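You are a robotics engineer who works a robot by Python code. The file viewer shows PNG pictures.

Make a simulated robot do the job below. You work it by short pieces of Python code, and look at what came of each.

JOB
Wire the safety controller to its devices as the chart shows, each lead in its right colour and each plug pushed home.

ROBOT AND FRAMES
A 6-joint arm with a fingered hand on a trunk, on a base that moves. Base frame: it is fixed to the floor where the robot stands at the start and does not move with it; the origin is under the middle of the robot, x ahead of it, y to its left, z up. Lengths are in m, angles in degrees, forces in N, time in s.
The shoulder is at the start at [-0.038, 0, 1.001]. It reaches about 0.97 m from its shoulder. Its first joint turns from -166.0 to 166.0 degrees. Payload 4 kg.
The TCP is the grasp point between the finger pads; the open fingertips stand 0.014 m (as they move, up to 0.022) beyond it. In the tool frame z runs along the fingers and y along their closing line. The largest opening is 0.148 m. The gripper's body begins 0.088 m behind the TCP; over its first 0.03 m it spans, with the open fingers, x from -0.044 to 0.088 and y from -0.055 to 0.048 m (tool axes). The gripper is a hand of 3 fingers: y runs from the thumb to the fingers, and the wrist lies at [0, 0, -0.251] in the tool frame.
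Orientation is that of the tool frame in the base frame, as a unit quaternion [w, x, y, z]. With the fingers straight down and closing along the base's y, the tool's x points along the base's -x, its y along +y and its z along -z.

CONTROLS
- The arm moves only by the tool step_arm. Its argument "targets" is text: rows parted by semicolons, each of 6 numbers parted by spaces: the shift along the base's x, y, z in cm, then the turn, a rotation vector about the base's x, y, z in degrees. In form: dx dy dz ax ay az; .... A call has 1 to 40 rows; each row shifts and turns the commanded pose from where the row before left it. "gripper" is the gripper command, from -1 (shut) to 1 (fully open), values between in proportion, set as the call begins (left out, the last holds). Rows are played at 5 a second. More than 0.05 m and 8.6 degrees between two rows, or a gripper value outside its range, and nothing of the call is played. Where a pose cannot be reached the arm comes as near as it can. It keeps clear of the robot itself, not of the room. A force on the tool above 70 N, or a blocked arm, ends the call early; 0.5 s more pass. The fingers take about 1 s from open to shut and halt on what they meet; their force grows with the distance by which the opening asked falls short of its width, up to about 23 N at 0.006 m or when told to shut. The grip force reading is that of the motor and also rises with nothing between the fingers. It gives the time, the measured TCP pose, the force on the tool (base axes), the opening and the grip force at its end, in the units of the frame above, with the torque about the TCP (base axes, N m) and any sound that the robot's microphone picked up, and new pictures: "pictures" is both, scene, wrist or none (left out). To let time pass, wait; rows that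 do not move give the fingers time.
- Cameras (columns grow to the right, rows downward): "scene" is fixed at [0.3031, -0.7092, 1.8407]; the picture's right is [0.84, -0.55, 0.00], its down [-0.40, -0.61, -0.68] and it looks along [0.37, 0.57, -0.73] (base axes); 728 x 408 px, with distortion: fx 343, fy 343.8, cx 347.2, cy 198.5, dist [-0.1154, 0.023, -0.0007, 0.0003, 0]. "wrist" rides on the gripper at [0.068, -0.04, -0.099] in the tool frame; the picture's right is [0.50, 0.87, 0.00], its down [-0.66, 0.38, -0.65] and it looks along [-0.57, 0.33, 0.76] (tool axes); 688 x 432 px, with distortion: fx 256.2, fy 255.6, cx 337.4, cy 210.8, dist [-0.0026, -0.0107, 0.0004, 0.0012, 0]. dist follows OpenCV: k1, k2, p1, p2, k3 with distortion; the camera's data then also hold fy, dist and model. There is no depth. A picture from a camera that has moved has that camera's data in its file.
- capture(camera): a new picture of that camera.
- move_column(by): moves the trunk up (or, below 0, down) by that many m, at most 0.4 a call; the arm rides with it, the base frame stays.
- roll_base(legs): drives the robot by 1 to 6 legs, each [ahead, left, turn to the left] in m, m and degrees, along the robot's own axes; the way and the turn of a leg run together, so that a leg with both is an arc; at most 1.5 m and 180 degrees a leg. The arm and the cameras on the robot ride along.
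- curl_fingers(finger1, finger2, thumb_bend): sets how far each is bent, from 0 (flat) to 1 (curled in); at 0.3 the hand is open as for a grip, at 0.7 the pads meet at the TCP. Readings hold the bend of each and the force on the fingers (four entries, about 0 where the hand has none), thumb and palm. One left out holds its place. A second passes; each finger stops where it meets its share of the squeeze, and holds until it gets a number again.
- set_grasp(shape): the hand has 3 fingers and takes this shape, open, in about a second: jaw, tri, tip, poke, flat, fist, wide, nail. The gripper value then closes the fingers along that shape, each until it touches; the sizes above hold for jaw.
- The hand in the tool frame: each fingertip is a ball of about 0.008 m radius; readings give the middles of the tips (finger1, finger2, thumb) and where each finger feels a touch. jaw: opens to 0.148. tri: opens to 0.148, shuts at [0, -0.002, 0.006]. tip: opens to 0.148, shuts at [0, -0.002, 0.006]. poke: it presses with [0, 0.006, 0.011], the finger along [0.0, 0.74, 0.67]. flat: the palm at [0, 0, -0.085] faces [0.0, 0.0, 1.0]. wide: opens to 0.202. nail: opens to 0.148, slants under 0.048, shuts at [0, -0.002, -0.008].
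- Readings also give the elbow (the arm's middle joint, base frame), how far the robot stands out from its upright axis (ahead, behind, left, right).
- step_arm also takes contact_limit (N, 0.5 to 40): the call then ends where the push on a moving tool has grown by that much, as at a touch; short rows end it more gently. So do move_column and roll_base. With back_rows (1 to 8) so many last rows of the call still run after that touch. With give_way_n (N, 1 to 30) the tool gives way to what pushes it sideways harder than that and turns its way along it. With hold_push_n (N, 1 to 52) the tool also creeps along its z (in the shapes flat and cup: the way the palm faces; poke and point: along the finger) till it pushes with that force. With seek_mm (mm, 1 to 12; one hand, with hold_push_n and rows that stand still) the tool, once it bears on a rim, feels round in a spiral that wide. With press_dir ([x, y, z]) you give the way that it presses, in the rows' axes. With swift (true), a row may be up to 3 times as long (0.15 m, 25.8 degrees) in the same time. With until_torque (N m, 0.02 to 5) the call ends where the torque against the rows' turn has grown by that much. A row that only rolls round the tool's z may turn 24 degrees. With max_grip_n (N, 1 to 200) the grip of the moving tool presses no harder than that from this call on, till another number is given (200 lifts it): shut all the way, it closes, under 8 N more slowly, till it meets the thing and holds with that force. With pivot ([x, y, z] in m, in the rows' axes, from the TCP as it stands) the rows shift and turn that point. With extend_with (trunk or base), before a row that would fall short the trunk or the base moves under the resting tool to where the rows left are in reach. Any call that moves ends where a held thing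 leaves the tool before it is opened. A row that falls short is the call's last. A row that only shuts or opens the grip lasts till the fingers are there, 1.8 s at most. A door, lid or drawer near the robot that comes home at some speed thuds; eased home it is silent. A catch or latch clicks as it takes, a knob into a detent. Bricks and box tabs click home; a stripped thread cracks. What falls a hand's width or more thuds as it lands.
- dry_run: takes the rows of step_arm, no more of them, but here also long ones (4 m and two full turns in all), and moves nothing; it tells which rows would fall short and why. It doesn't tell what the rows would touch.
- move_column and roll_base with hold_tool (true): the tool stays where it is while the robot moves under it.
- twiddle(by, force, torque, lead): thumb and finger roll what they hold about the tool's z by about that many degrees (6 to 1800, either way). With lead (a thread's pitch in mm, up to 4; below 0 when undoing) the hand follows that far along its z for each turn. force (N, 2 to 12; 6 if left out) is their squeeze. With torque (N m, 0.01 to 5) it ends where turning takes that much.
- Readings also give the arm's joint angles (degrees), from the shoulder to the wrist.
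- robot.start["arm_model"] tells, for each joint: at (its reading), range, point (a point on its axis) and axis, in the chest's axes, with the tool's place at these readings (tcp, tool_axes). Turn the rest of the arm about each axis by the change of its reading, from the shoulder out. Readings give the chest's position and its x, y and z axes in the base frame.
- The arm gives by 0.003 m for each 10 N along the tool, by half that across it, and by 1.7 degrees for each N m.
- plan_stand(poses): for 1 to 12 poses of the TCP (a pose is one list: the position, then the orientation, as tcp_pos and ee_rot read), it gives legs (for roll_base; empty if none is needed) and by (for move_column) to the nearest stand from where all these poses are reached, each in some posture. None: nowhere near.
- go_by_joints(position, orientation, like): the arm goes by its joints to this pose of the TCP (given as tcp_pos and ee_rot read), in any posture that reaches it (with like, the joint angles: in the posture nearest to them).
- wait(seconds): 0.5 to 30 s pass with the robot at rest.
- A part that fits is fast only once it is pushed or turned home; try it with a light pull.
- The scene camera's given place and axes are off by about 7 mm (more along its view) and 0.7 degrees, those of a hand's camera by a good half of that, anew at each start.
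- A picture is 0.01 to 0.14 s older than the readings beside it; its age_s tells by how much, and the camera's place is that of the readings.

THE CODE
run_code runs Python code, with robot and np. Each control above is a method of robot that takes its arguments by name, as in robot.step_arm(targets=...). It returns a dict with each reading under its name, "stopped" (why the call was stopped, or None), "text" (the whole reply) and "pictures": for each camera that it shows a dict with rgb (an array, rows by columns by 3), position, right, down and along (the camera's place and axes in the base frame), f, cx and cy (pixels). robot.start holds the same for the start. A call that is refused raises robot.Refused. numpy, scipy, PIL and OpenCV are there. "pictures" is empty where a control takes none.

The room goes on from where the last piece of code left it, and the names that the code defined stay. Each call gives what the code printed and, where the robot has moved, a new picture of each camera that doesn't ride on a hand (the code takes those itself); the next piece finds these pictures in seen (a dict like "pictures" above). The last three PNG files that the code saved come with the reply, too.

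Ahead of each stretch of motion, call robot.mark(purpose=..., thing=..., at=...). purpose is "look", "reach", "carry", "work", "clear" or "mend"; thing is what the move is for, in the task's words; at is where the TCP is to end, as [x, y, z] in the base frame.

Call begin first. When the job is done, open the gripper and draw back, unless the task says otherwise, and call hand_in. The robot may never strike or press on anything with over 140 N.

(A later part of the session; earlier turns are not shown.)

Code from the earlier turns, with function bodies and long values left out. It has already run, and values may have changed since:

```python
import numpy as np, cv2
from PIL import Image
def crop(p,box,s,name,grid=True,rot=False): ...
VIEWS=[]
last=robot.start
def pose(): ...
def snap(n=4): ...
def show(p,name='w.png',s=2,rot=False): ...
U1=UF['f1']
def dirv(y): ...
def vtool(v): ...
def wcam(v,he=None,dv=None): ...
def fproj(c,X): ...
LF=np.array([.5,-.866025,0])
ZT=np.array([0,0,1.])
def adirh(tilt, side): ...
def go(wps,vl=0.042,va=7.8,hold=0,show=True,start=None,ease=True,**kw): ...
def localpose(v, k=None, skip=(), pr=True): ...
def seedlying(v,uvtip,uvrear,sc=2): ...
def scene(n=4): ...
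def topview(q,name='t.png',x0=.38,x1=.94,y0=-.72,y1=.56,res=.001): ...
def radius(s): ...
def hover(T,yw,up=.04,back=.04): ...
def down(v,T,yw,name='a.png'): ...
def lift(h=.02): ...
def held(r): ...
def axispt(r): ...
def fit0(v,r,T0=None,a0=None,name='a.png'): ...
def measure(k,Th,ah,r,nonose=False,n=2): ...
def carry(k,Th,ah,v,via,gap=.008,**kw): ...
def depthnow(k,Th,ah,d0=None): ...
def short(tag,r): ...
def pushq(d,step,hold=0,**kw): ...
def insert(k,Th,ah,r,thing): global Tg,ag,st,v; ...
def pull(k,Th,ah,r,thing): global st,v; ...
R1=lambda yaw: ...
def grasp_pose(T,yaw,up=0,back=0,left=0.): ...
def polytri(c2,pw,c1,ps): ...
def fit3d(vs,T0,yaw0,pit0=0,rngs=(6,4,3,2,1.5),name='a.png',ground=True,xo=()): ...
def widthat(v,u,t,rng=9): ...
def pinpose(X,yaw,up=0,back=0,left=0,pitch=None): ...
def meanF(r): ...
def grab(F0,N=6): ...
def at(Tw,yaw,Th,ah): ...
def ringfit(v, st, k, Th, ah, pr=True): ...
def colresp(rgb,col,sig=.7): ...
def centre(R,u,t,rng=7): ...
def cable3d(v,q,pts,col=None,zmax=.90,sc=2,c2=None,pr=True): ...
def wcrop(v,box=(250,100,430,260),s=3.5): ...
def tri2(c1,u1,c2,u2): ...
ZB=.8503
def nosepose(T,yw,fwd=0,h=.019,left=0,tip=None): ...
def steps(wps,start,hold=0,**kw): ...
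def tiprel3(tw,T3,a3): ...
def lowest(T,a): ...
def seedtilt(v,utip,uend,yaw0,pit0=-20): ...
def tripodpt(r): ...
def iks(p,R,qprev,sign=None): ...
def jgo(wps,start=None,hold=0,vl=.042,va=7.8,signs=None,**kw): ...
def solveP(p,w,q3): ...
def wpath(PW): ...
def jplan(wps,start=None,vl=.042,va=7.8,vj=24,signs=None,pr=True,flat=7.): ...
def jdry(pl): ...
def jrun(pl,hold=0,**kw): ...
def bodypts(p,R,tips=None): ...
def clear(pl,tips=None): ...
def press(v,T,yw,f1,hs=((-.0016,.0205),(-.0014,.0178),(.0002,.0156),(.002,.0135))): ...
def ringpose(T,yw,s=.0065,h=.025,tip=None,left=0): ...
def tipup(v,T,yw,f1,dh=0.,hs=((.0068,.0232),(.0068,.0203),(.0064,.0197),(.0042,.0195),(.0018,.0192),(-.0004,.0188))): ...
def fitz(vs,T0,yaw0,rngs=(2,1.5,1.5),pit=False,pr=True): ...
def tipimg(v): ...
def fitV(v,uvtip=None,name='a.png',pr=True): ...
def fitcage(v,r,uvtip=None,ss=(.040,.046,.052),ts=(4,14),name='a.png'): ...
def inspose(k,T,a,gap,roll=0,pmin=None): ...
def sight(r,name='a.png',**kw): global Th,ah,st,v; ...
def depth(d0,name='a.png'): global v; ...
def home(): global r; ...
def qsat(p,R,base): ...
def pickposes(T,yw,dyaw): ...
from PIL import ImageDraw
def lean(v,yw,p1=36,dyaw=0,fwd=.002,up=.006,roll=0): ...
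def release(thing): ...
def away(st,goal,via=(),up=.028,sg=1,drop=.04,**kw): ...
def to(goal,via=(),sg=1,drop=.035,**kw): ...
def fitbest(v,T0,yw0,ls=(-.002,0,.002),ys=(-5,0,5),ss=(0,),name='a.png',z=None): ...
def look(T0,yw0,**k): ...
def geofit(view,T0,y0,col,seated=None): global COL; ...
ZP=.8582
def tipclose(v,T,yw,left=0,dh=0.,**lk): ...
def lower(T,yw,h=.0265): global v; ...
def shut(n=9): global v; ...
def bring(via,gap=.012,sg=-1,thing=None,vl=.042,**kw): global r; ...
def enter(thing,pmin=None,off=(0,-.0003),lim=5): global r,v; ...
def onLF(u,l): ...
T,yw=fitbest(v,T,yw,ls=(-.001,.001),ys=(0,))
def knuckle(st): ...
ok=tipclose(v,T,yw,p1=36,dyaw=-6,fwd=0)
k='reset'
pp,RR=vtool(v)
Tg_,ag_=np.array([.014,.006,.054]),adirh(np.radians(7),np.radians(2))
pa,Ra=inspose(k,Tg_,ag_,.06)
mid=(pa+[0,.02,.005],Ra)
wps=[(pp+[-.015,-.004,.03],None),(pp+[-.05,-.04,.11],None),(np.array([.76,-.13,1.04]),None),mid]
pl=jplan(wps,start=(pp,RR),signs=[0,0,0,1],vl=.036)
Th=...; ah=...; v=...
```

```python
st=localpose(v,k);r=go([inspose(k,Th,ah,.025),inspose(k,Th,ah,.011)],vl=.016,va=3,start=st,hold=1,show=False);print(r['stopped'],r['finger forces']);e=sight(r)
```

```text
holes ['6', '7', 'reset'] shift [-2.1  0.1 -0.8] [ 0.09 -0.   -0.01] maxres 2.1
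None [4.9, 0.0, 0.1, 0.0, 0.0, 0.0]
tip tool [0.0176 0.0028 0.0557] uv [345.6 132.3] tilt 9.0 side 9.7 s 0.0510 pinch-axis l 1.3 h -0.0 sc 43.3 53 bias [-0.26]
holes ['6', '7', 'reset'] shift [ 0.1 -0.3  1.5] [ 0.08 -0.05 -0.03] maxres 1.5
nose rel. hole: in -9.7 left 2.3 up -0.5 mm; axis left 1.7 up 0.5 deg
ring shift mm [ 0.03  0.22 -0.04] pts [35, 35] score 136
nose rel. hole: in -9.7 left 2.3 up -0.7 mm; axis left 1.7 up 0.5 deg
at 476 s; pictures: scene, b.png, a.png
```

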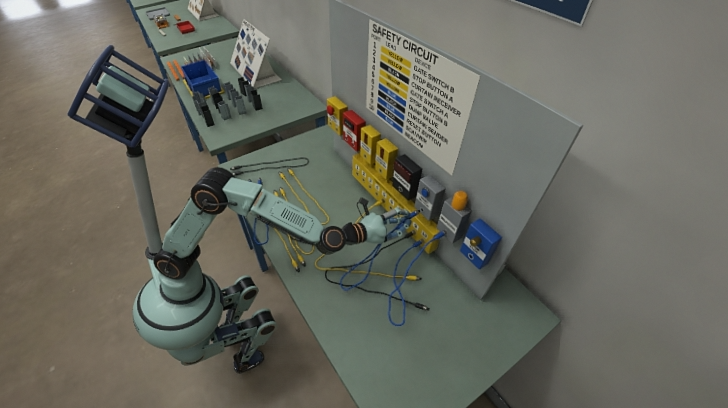

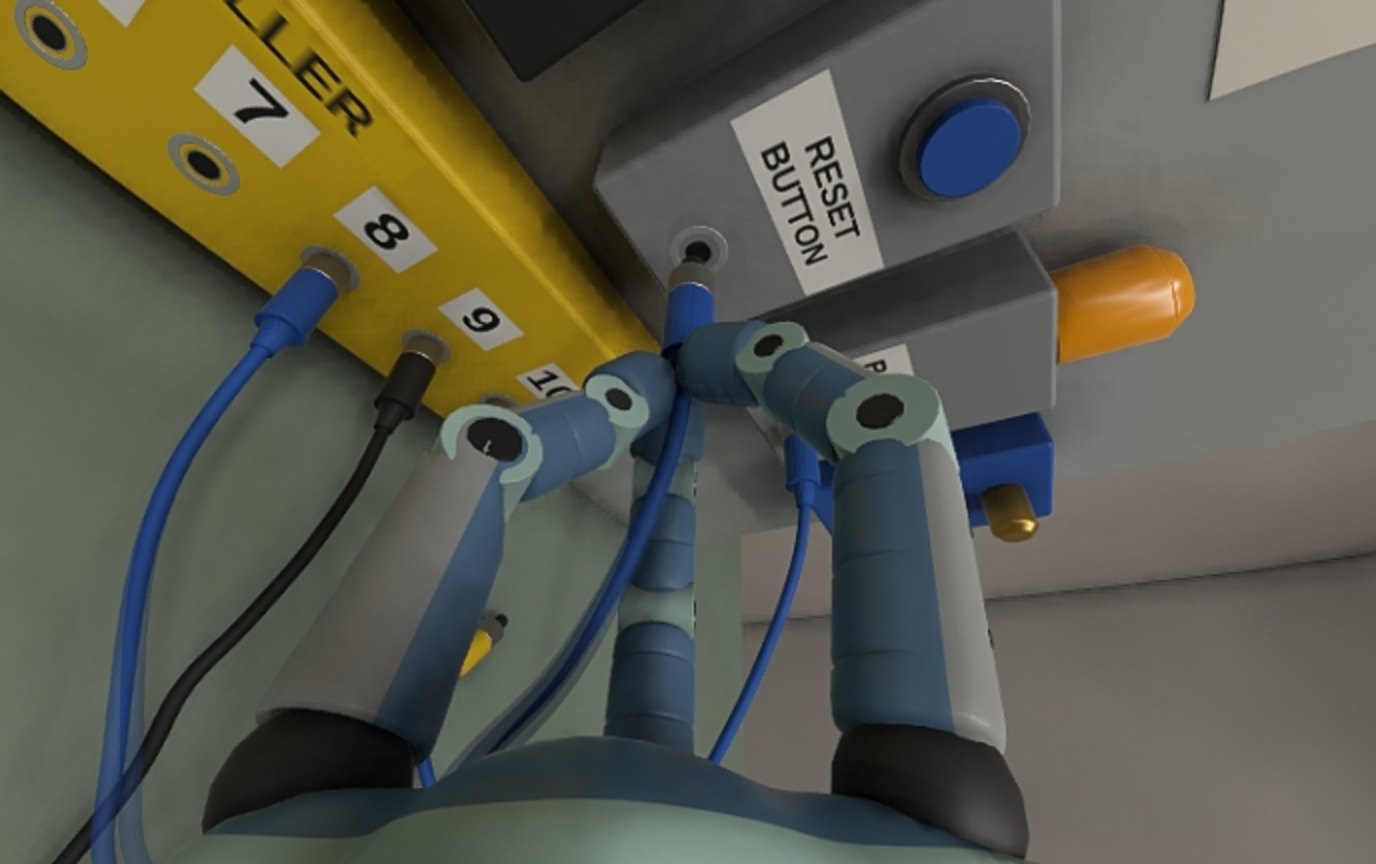

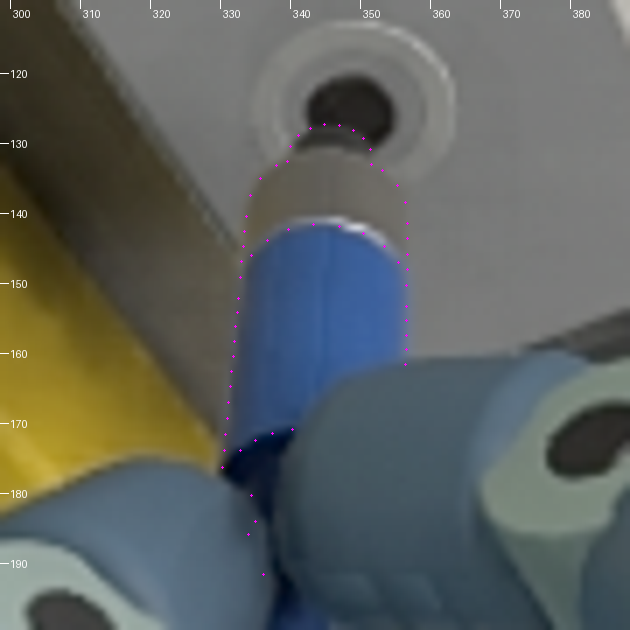

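```python
x_=enter('blue lead plug into the reset button',off=(0,0))
```

```text
push 1 | t 478.1 stop True F [-0.5, 0.2, -0.2] ff [8.2, 0.0, 0.0, 0.2, 0.0, 0.1] []
holes ['7'] shift [-1.   0.1 -0.7] [-0.01  0.02  0.01] maxres 1.0
nose rel. hole: in 4.2 left -0.6 up -0.2 mm; axis left 0.0 up 0.4 deg
in socket: depth 3.9 left 0.1 up -0.6 mm, axis left 0.6 up 0.3, sc 32.6 n 42
   f1 s 51.3 left 4.6 up 9.9  to face 47.5
   f2 s 50.8 left -3.8 up -7.5  to face 46.8
   th s 51.7 left 2.1 up -8.1  to face 47.8
at 478 s; pictures: scene, a.png
```

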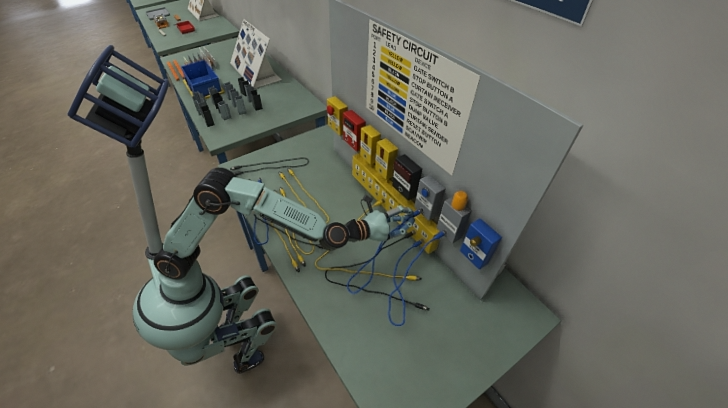

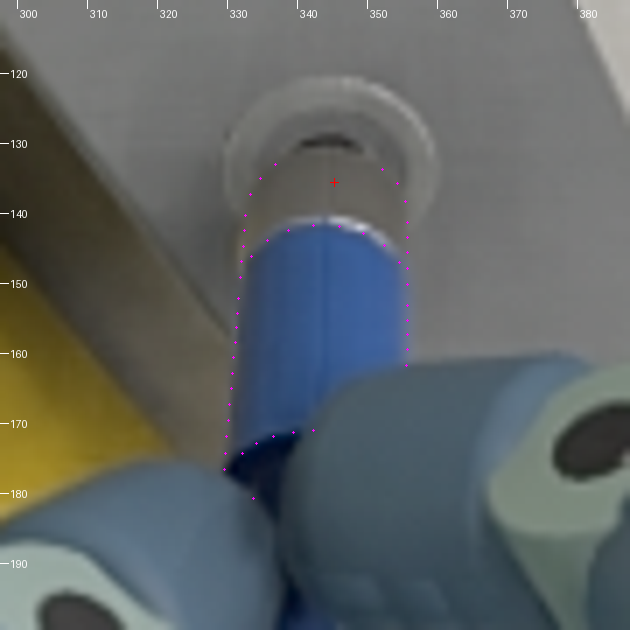

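```python
ok=home();q=scene(6);topview(q,'t.png');show(v,'b.png')
```

```text
push 2 | t 480.1 stop True F [-5.4, -0.7, -0.1] ff [10.1, 0.0, 0.1, 0.1, 0.0, 0.0] ['heard: snap']
pull -5.4 mm [5.4, -0.1, 0.6] [6.9, 0.0, 0.0, 0.1, 0.0, 0.1]
holes ['7'] shift [-0.8  1.1 -0.5] [0.01 0.01 0.02] maxres 1.1
nose rel. hole: in 9.1 left 0.8 up -0.6 mm; axis left 0.2 up 0.3 deg
in socket: depth 10.2 left 0.3 up -1.0 mm, axis left -0.1 up 0.5, sc 35.4 n 46
   f1 s 52.7 left 5.1 up 10.1  to face 42.6
   f2 s 52.1 left -3.4 up -7.3  to face 41.8
   th s 53.2 left 2.5 up -7.9  to face 42.9
HOLDS
at 481 s; pictures: scene, a.png, t.png, b.png
```

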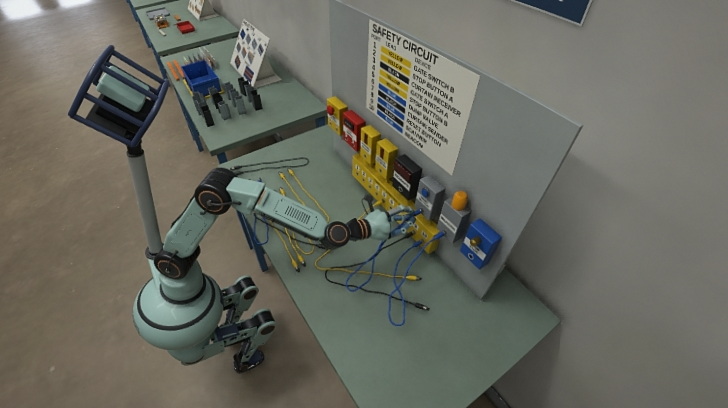

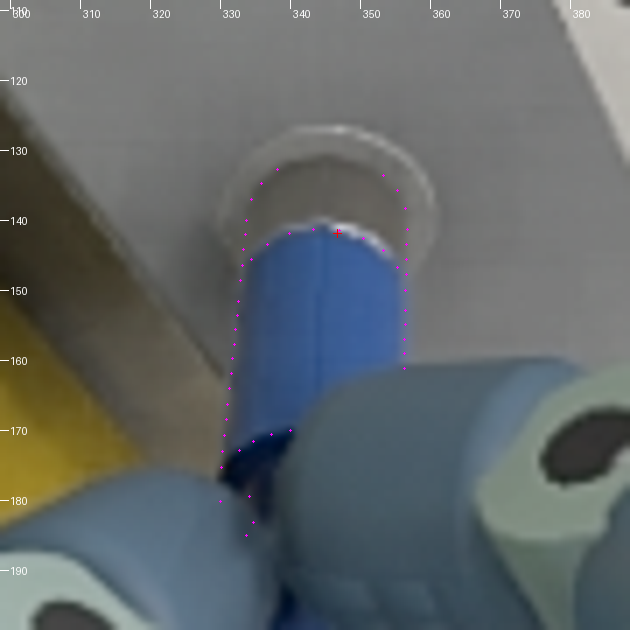

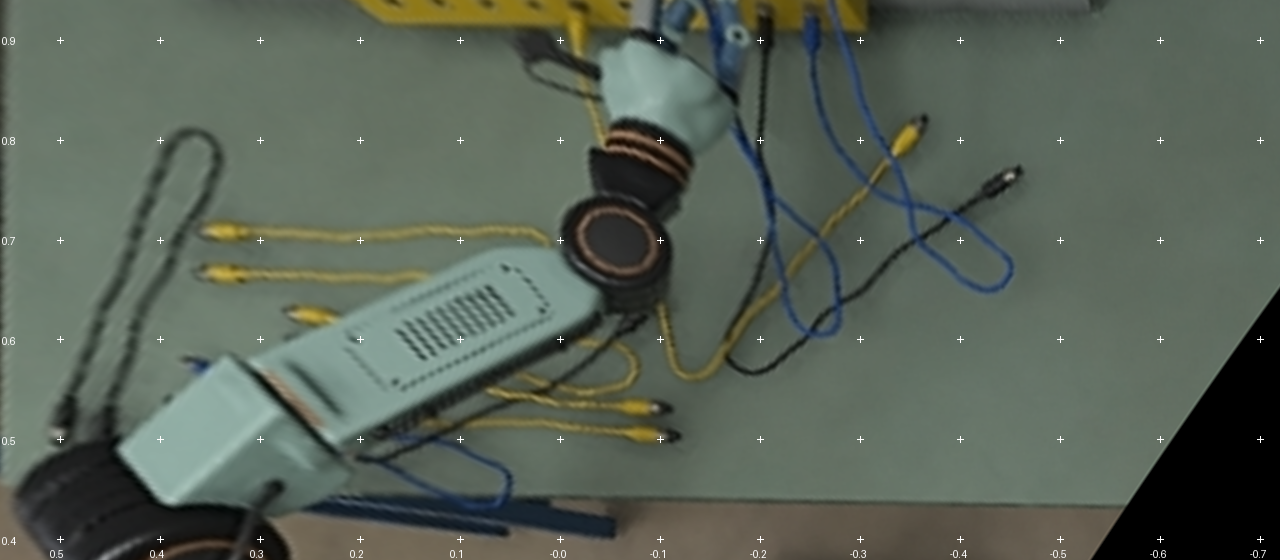

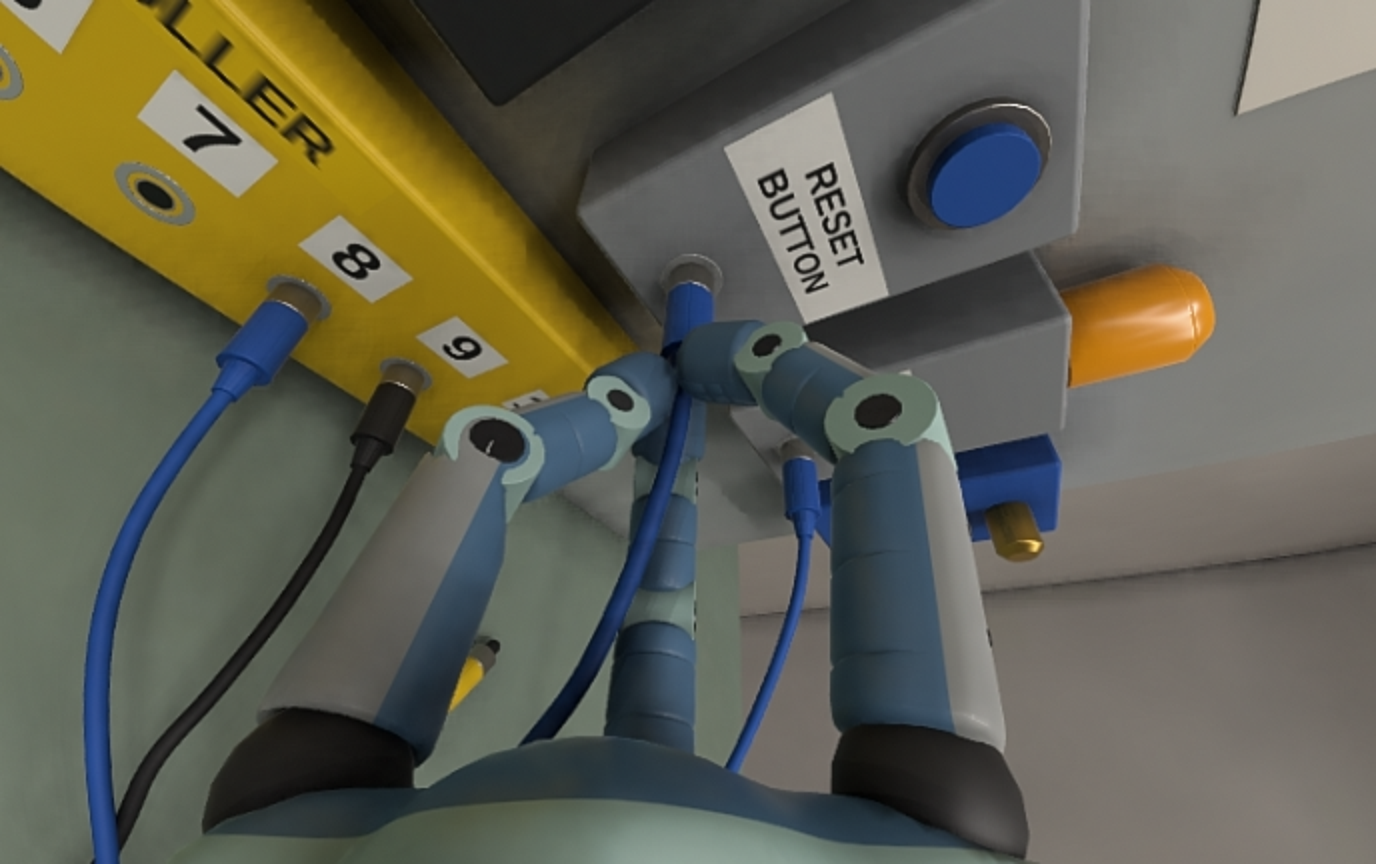

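```python
COL='black';F1=U1*.0445+ZT*.006;T0=np.array([.640,-.092,ZP]);yw0=-52
goal=ringpose(T0,yw0,s=.009,h=.052)
via=[[.71,-.15,1.06]]
pl=away(vtool(v),goal,via=via,drop=.05);ok=jdry(pl);clear(pl)
if ok:
    r=release('blue lead plug in the reset button')
    robot.mark(purpose='reach',thing='black lead plug for port 7',at=list(map(float,goal[0])))
    r=jrun(away(pose(),goal,via=via,drop=.05,pr=False),hold=1)
    v=snap(3);show(v,'b.png');q=scene(4);topview(q,'t.png');wcrop(v,(260,70,460,250),5).save('a.png')
```

```text
rows 15 q end [28.  0. 98.  5. 65. 83.] J4 [117, 108, 97, 88, 79, 69, 61, 53, 46, 38, 30, 23, 15, 8, 5] J5 [38, 39, 42, 44, 47, 49, 51, 53, 55, 57, 59, 61, 63, 65, 65] J6 range -59.0 83.0 pitch [8, 11, 15, 21, 26, 32, 38, 44, 50, 57, 63, 70, 77, 83, 85]
dry: every row is in reach
max x [0.866, 0.839, 0.813, 0.792, 0.772, 0.754, 0.738, 0.723, 0.708, 0.692, 0.682, 0.685, 0.692, 0.705, 0.712] 
lowest mm [164, 185, 193, 191, 187, 182, 169, 153, 136, 121, 106, 90, 71, 48, 37]
opened [0.52, 0.64, 0.65] [-0.2, -0.5, 0.4] [0.1, 0.0, 0.1, 0.1, 0.0, 0.1]
moved | t 486.0 None err mm 1.4 deg 0.1 q [28.1, 0.6, 0.0, 97.4, 4.9, 65.5, 82.9] F [0.8, -0.9, 0.5] ff [0.0, 0.0, 0.0, 0.1, 0.1, 0.0] []
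at 486 s; pictures: scene, b.png, t.png, a.png
```

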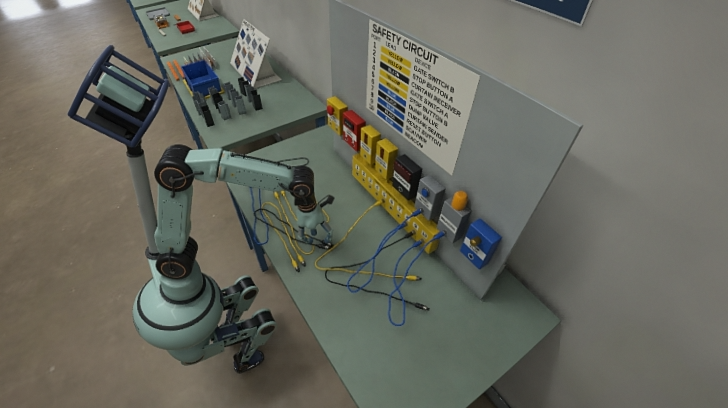

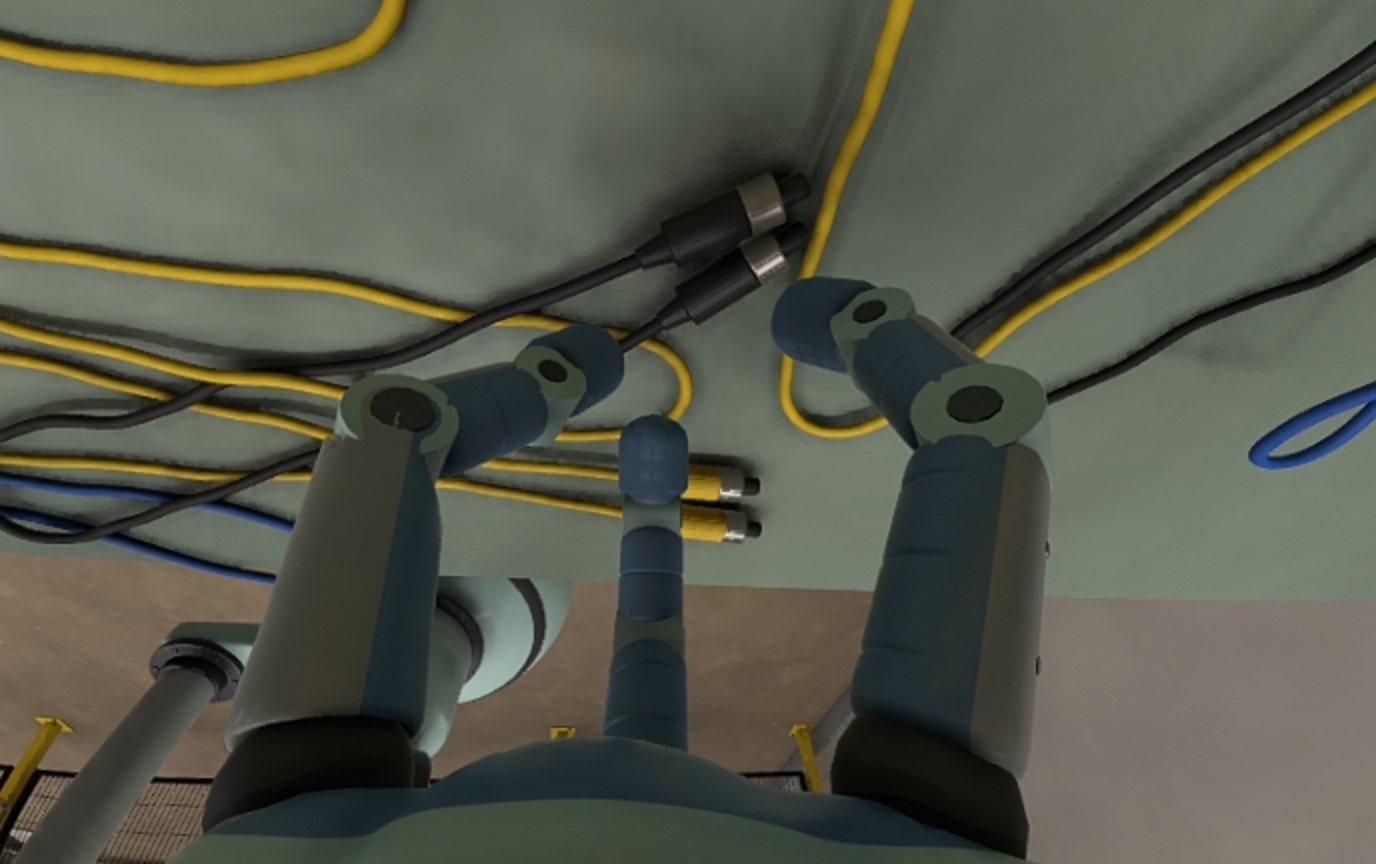

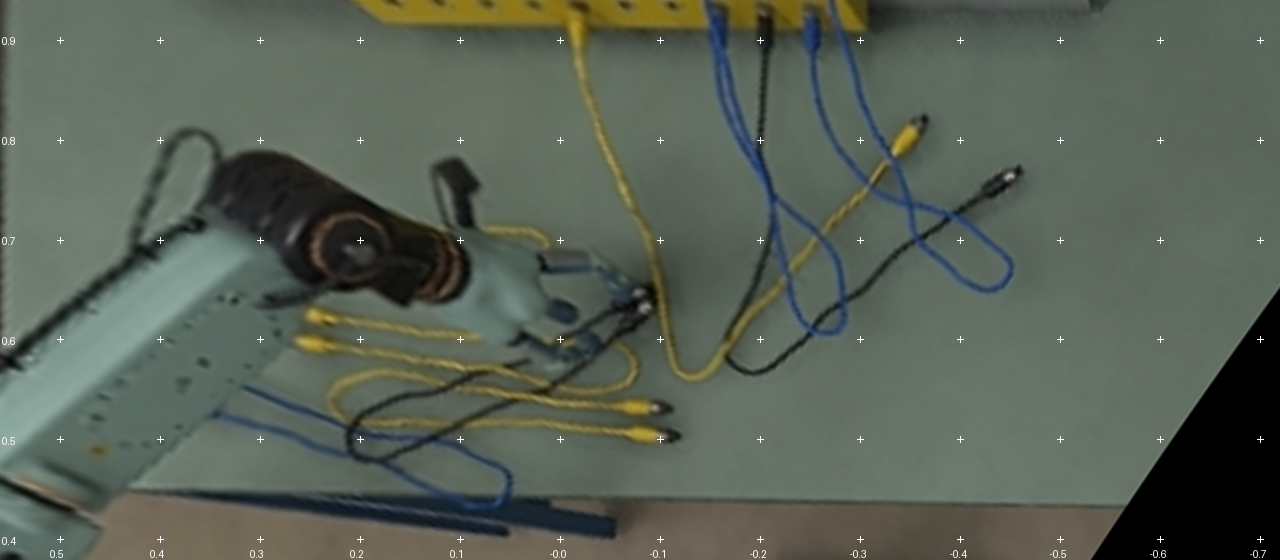

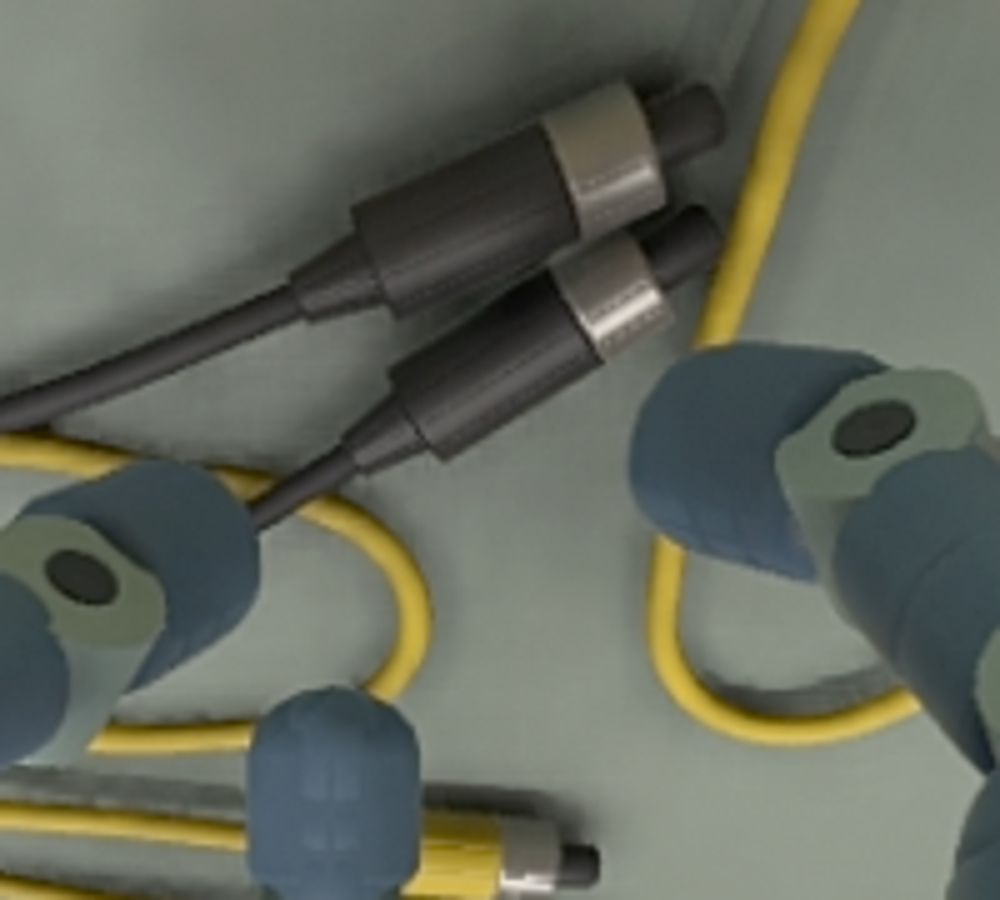

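```python
print([(i,w['tcp'].round(3).tolist()) for i,w in list(enumerate(VIEWS))[-26:]])
wcrop(v,(0,150,200,300),6).save('a.png')
def wtop(w,x0,x1,y0,y1,res=.0004,z=None):
    c=wcam(w);z=ZB+.005 if z is None else z
    xs=np.arange(x1,x0,-res);ys=np.arange(y1,y0,-res);Y,X=np.meshgrid(ys,xs);P=np.c_[X.ravel(),Y.ravel(),np.full(X.size,z)]
    uv=fproj(c,P).astype(np.float32);dz=(P-c['position'])@c['along'];rr=np.linalg.norm(P-c['position'],axis=1);uv[dz<.45*rr]=-10
    im=cv2.remap((255*(w['rgb']/255.)**.7).astype(np.uint8),uv[:,0].reshape(X.shape),uv[:,1].reshape(X.shape),cv2.INTER_CUBIC);im=Image.fromarray(im);d=ImageDraw.Draw(im)
    for y in np.arange(np.ceil(y0*20)/20,y1,.05):
        u=(y1-y)/res;d.text((u-10,im.height-12),'%.2f'%y,fill='white')
        for x in np.arange(np.ceil(x0*20)/20,x1,.05):
            w_=(x1-x)/res;d.line([u-3,w_,u+3,w_],fill='white');d.line([u,w_-3,u,w_+3],fill='white');d.text((2,w_-5),'%.2f'%x,fill='white')
    return im
i0=[i for i,w in enumerate(VIEWS) if abs(w['tcp'][1]-.26)<.015 and w['tcp'][2]>.89][-1];print(i0)
wcrop(VIEWS[i0],(500,100,688,300),5).save('b.png')
i1=[i for i,w in enumerate(VIEWS) if abs(w['tcp'][1]-.08)<.03 and w['tcp'][2]>.89 and w['tcp'][0]>.79][-1];print(i1)
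wcrop(VIEWS[i1],(0,150,160,350),5).save('c.png')
```

```text
[(164, [0.674, -0.316, 0.878]), (165, [0.67, -0.311, 0.875]), (166, [0.67, -0.311, 0.876]), (167, [0.832, -0.054, 0.913]), (168, [0.843, -0.058, 0.912]), (169, [0.847, -0.058, 0.909]), (170, [0.852, -0.059, 0.909]), (171, [0.757, 0.265, 0.896]), (172, [0.755, 0.273, 0.88]), (173, [0.756, 0.27, 0.876]), (174, [0.756, 0.27, 0.876]), (175, [0.721, -0.105, 1.03]), (176, [0.83, -0.191, 0.908]), (177, [0.845, -0.19, 0.908]), (178, [0.849, -0.189, 0.909]), (179, [0.81, 0.079, 0.897]), (180, [0.808, 0.081, 0.877]), (181, [0.831, 0.086, 0.877]), (182, [0.835, 0.09, 0.869]), (183, [0.834, 0.09, 0.874]), (184, [0.834, 0.092, 0.874]), (185, [0.781, -0.224, 1.037]), (186, [0.829, -0.241, 1.03]), (187, [0.844, -0.243, 1.032]), (188, [0.848, -0.242, 1.031]), (189, [0.608, -0.051, 0.905])]
171
179
at 486 s; pictures: a.png, b.png, c.png
```

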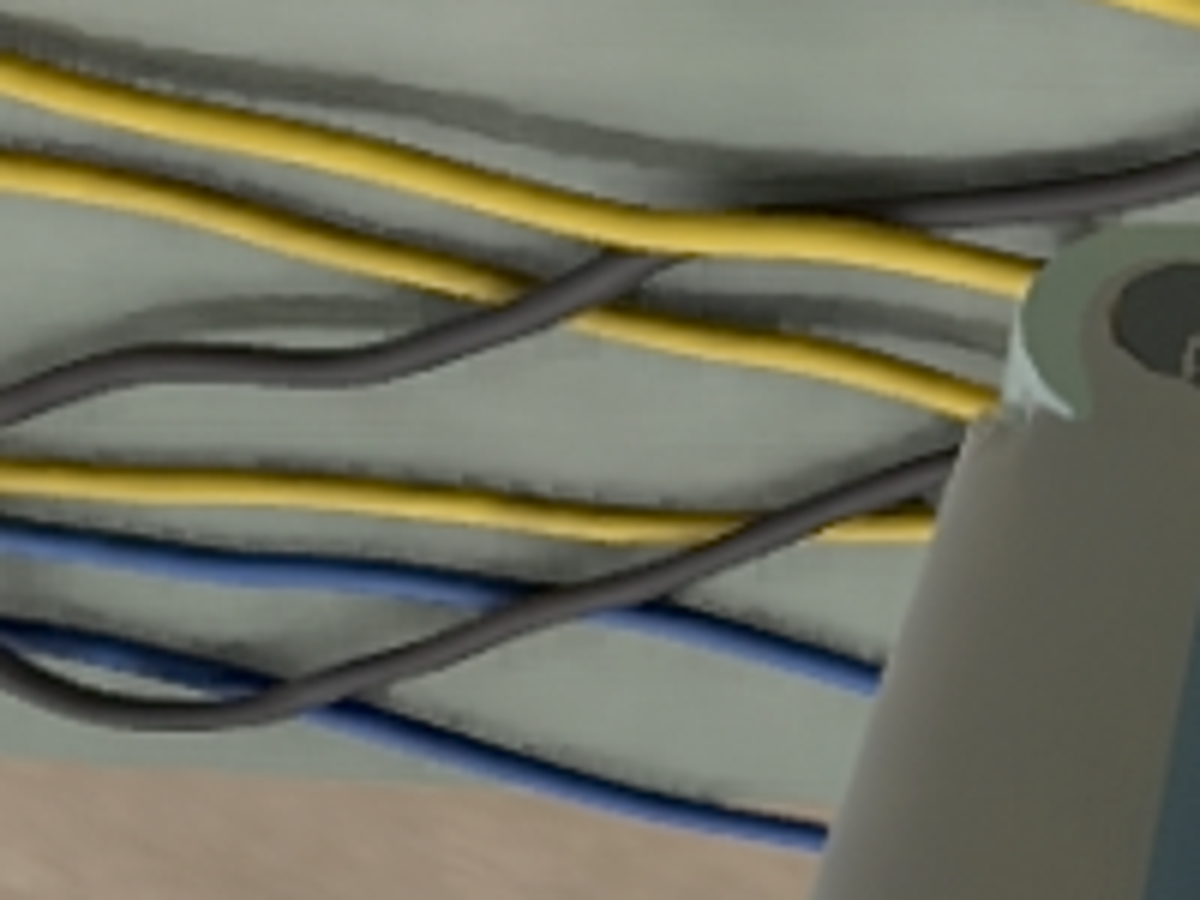

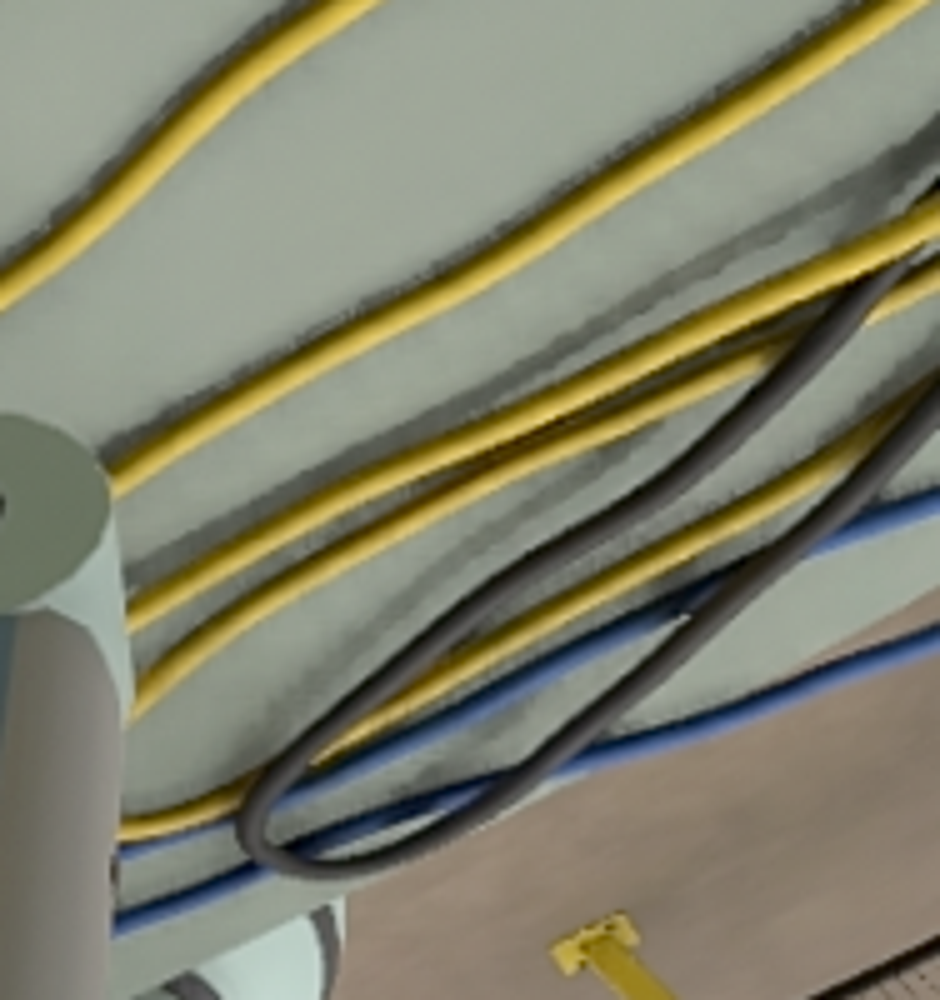

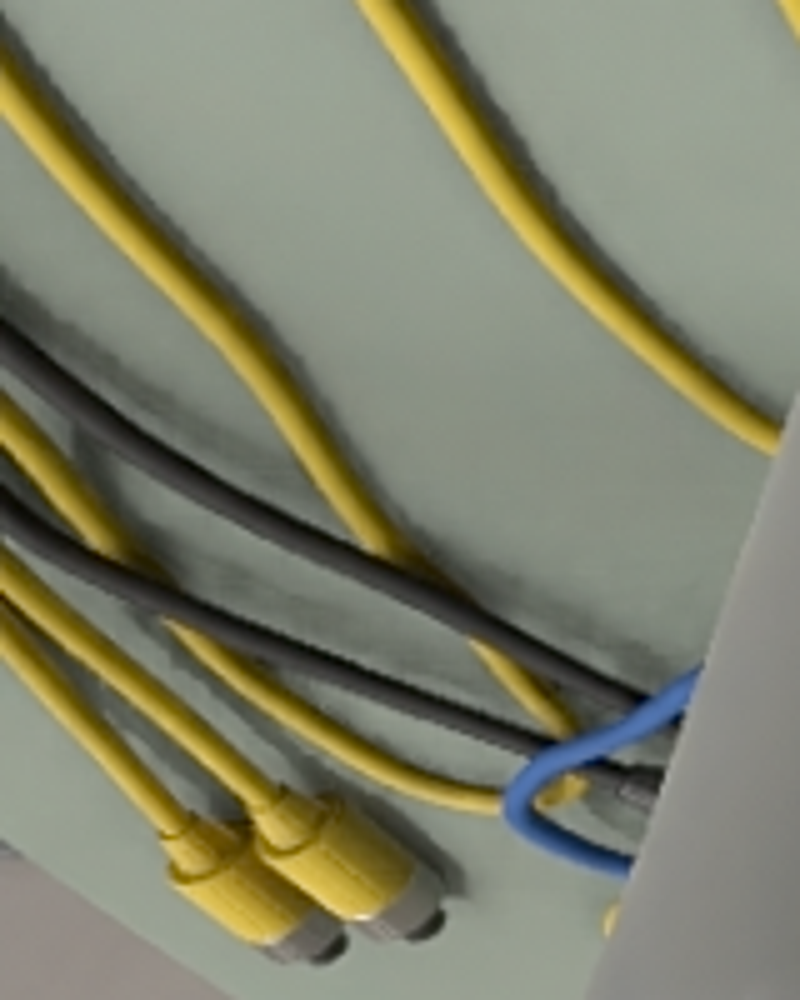

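```python
TL,yL=seedlying(v,(808,183),(638,260));TL,yL=fitbest(v,TL,yL,name='c.png')
T,yw=seedlying(v,(805,232),(660,322));T,yw=fitbest(v,T,yw,name='b.png');fitz([v],T,yw,pit=True)
print('left plug rel',-(TL-T)@dirv(yw)*1e3,(TL-T)@dirv(yw+90)*1e3,(TL-dirv(yL)*.06-T)@dirv(yw+90)*1e3)
T,yw=lower(T,yw);print(v['tips'][0]@U1,v['tips'][0]@LF);show(v,'b.png')
```

```text
plug tip [ 0.6556 -0.0904] yaw -58.0 74 72 sc [64, 64, 64, 63, 60, 38]
plug tip [ 0.6428 -0.0943] yaw -47.8 73 60 sc [55, 55, 55, 55, 55, 55]
tip [ 0.6445 -0.0932  0.863 ] yaw -47.0 pitch 2.3 73 68 bias [-0.59]
left plug rel -5.730739996594864 12.157457287125679 22.759664892072045
plug tip [ 0.6416 -0.094 ] yaw -48.0 57 43 sc [40, 37]
f1 s 11.3 left 1.2 up 18.5
f2 s 62.1 left -15.2 up 15.0
th s 63.2 left 15.4 up 14.4
tip [ 0.6432 -0.0927  0.8611] yaw -47.6 pitch -0.0 56 47 bias [-0.5]
0.042925937500000004 0.0006500774999999997
at 487 s; pictures: scene, c.png, a.png, b.png
```

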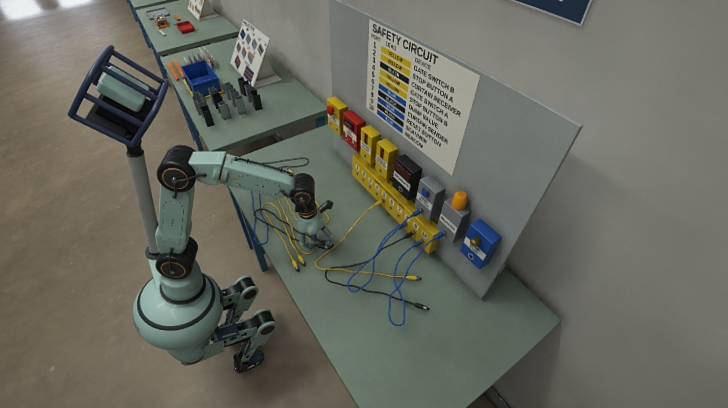

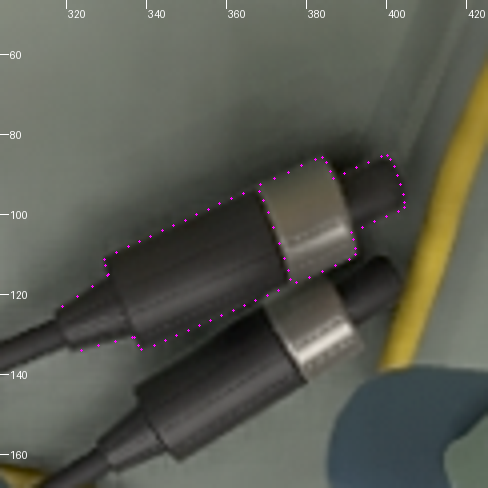

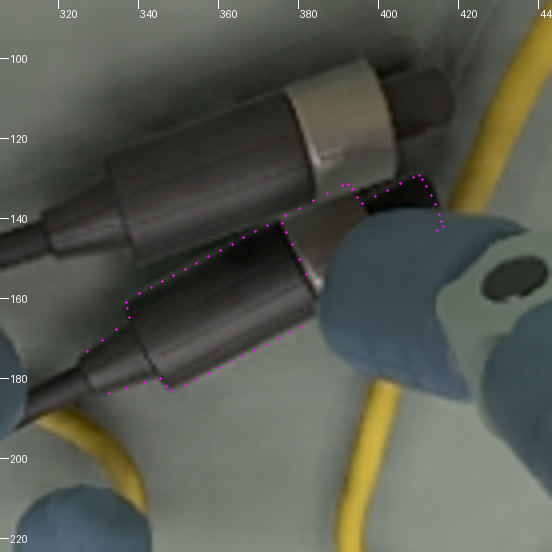

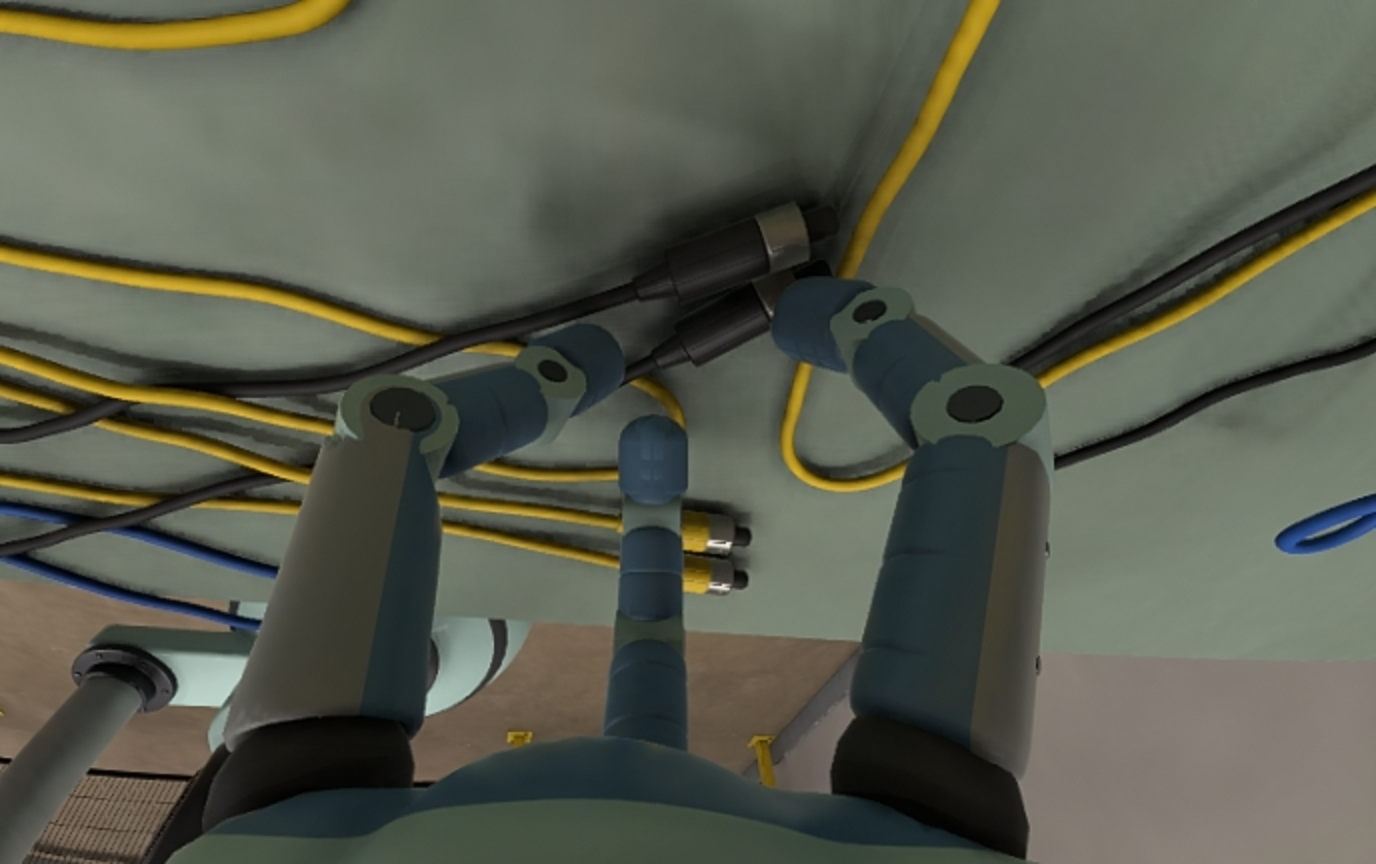

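```python
wcrop(v,(90,195,250,275),8).save('a.png')
wcrop(VIEWS[180],(0,150,130,370),5).save('b.png')
s0=robot.start['pictures']['scene'];crop(s0,(245,195,335,280),10,'c.png')
```

```text
at 487 s; pictures: a.png, b.png, c.png
```

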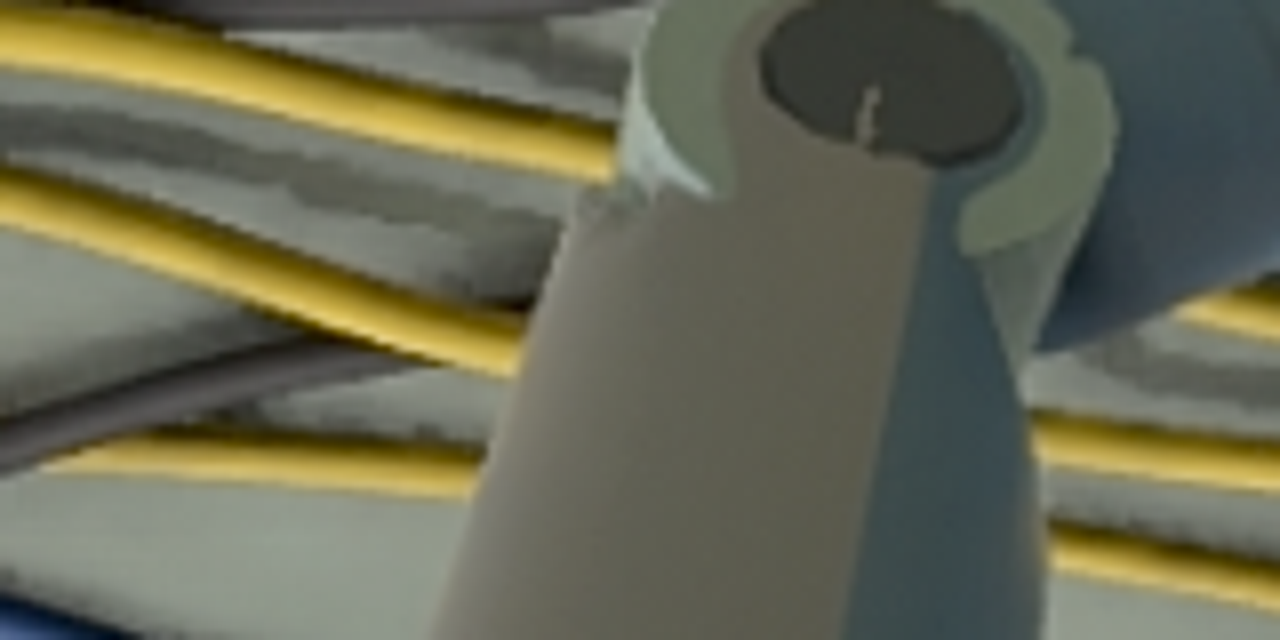

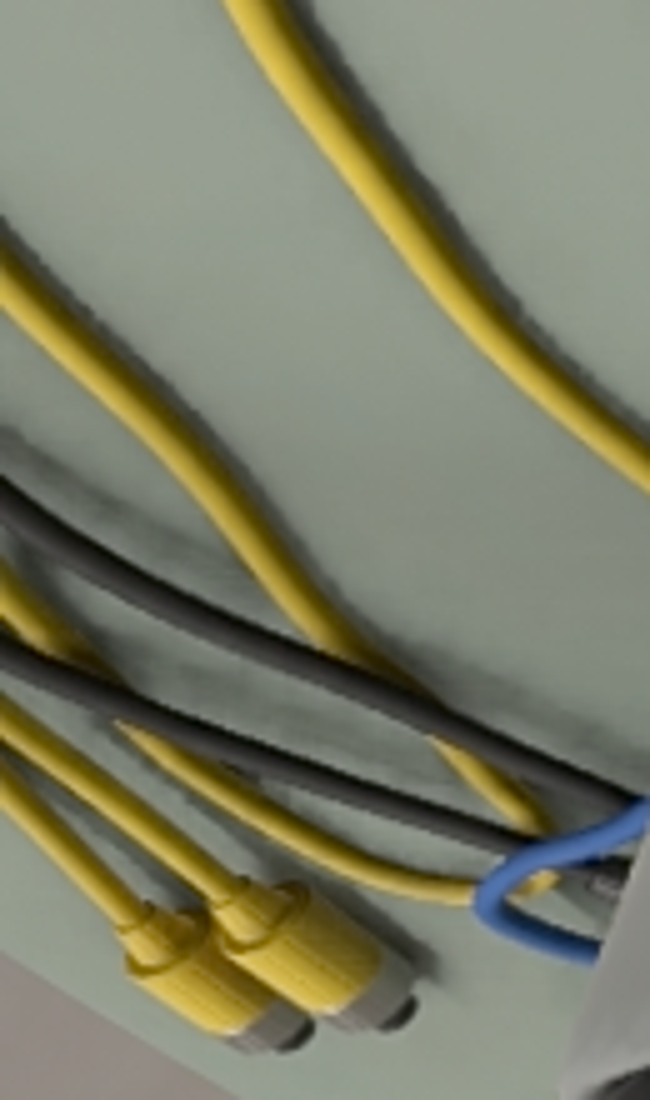

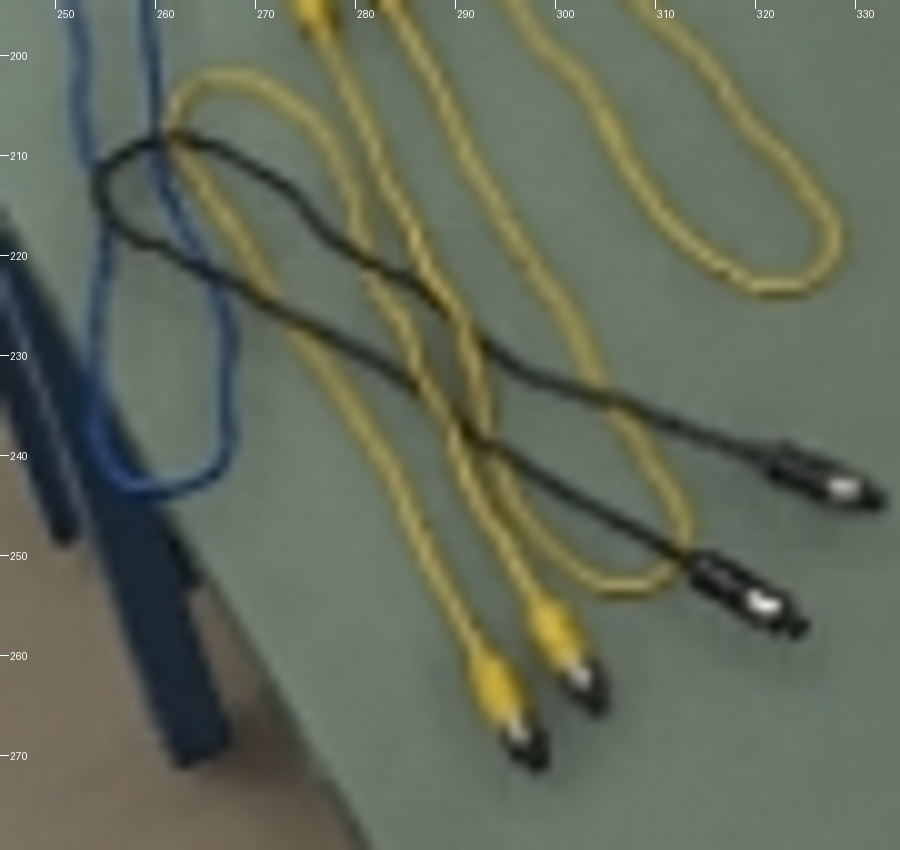

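```python
T=np.array([.6422,-.0940,ZP]);yw=-47.8;F1=U1*.0435+ZT*.006
ok=tipclose(v,T,yw,left=.0002,p1=46,dyaw=0,roll=-14);print(ok)
v=snap(3);show(v,'b.png');print(last['fingertips'])
```

```text
n 13 q end [ 16. -12. 130. -63.  21. 134.] min [ 16. -12. 100. -63.  21.  77.] max [ 29.   3. 130.   6.  61. 134.] maxstep [ 2.  4.  5. 22.  8. 20.] err 0.000
dry: every row is in reach
moved | t 491.3 stopped in row 3: the held thing left the tool; the commanded pose is now the measured one err mm 10.4 deg 37.7 q [28.1, 1.2, 0.0, 102.8, 4.5, 55.7, 77.2] F [0.1, -0.6, 0.7] ff [0.8, 0.7, 0.0, 0.0, 0.6, 0.0] []
488.8 [6.0, 0.1, 0.0, 0.1, 0.1, 0.0] [0.2, 0.6, 7.0] tip heights [19.2 16.4 16. ] f1 r 43.3 left -1.1
490.2 [6.7, 1.5, 0.0, 0.0, 0.1, 0.0] [-0.5, -0.2, 7.1] tip heights [19.1 17.1 17.2] f1 r 45.0 left -2.4
True
[[0.0377, 0.0261, 0.0084], [-0.0056, 0.0037, 0.0052], [0.0004, -0.0064, 0.0048]]
at 492 s; pictures: scene, b.png
```

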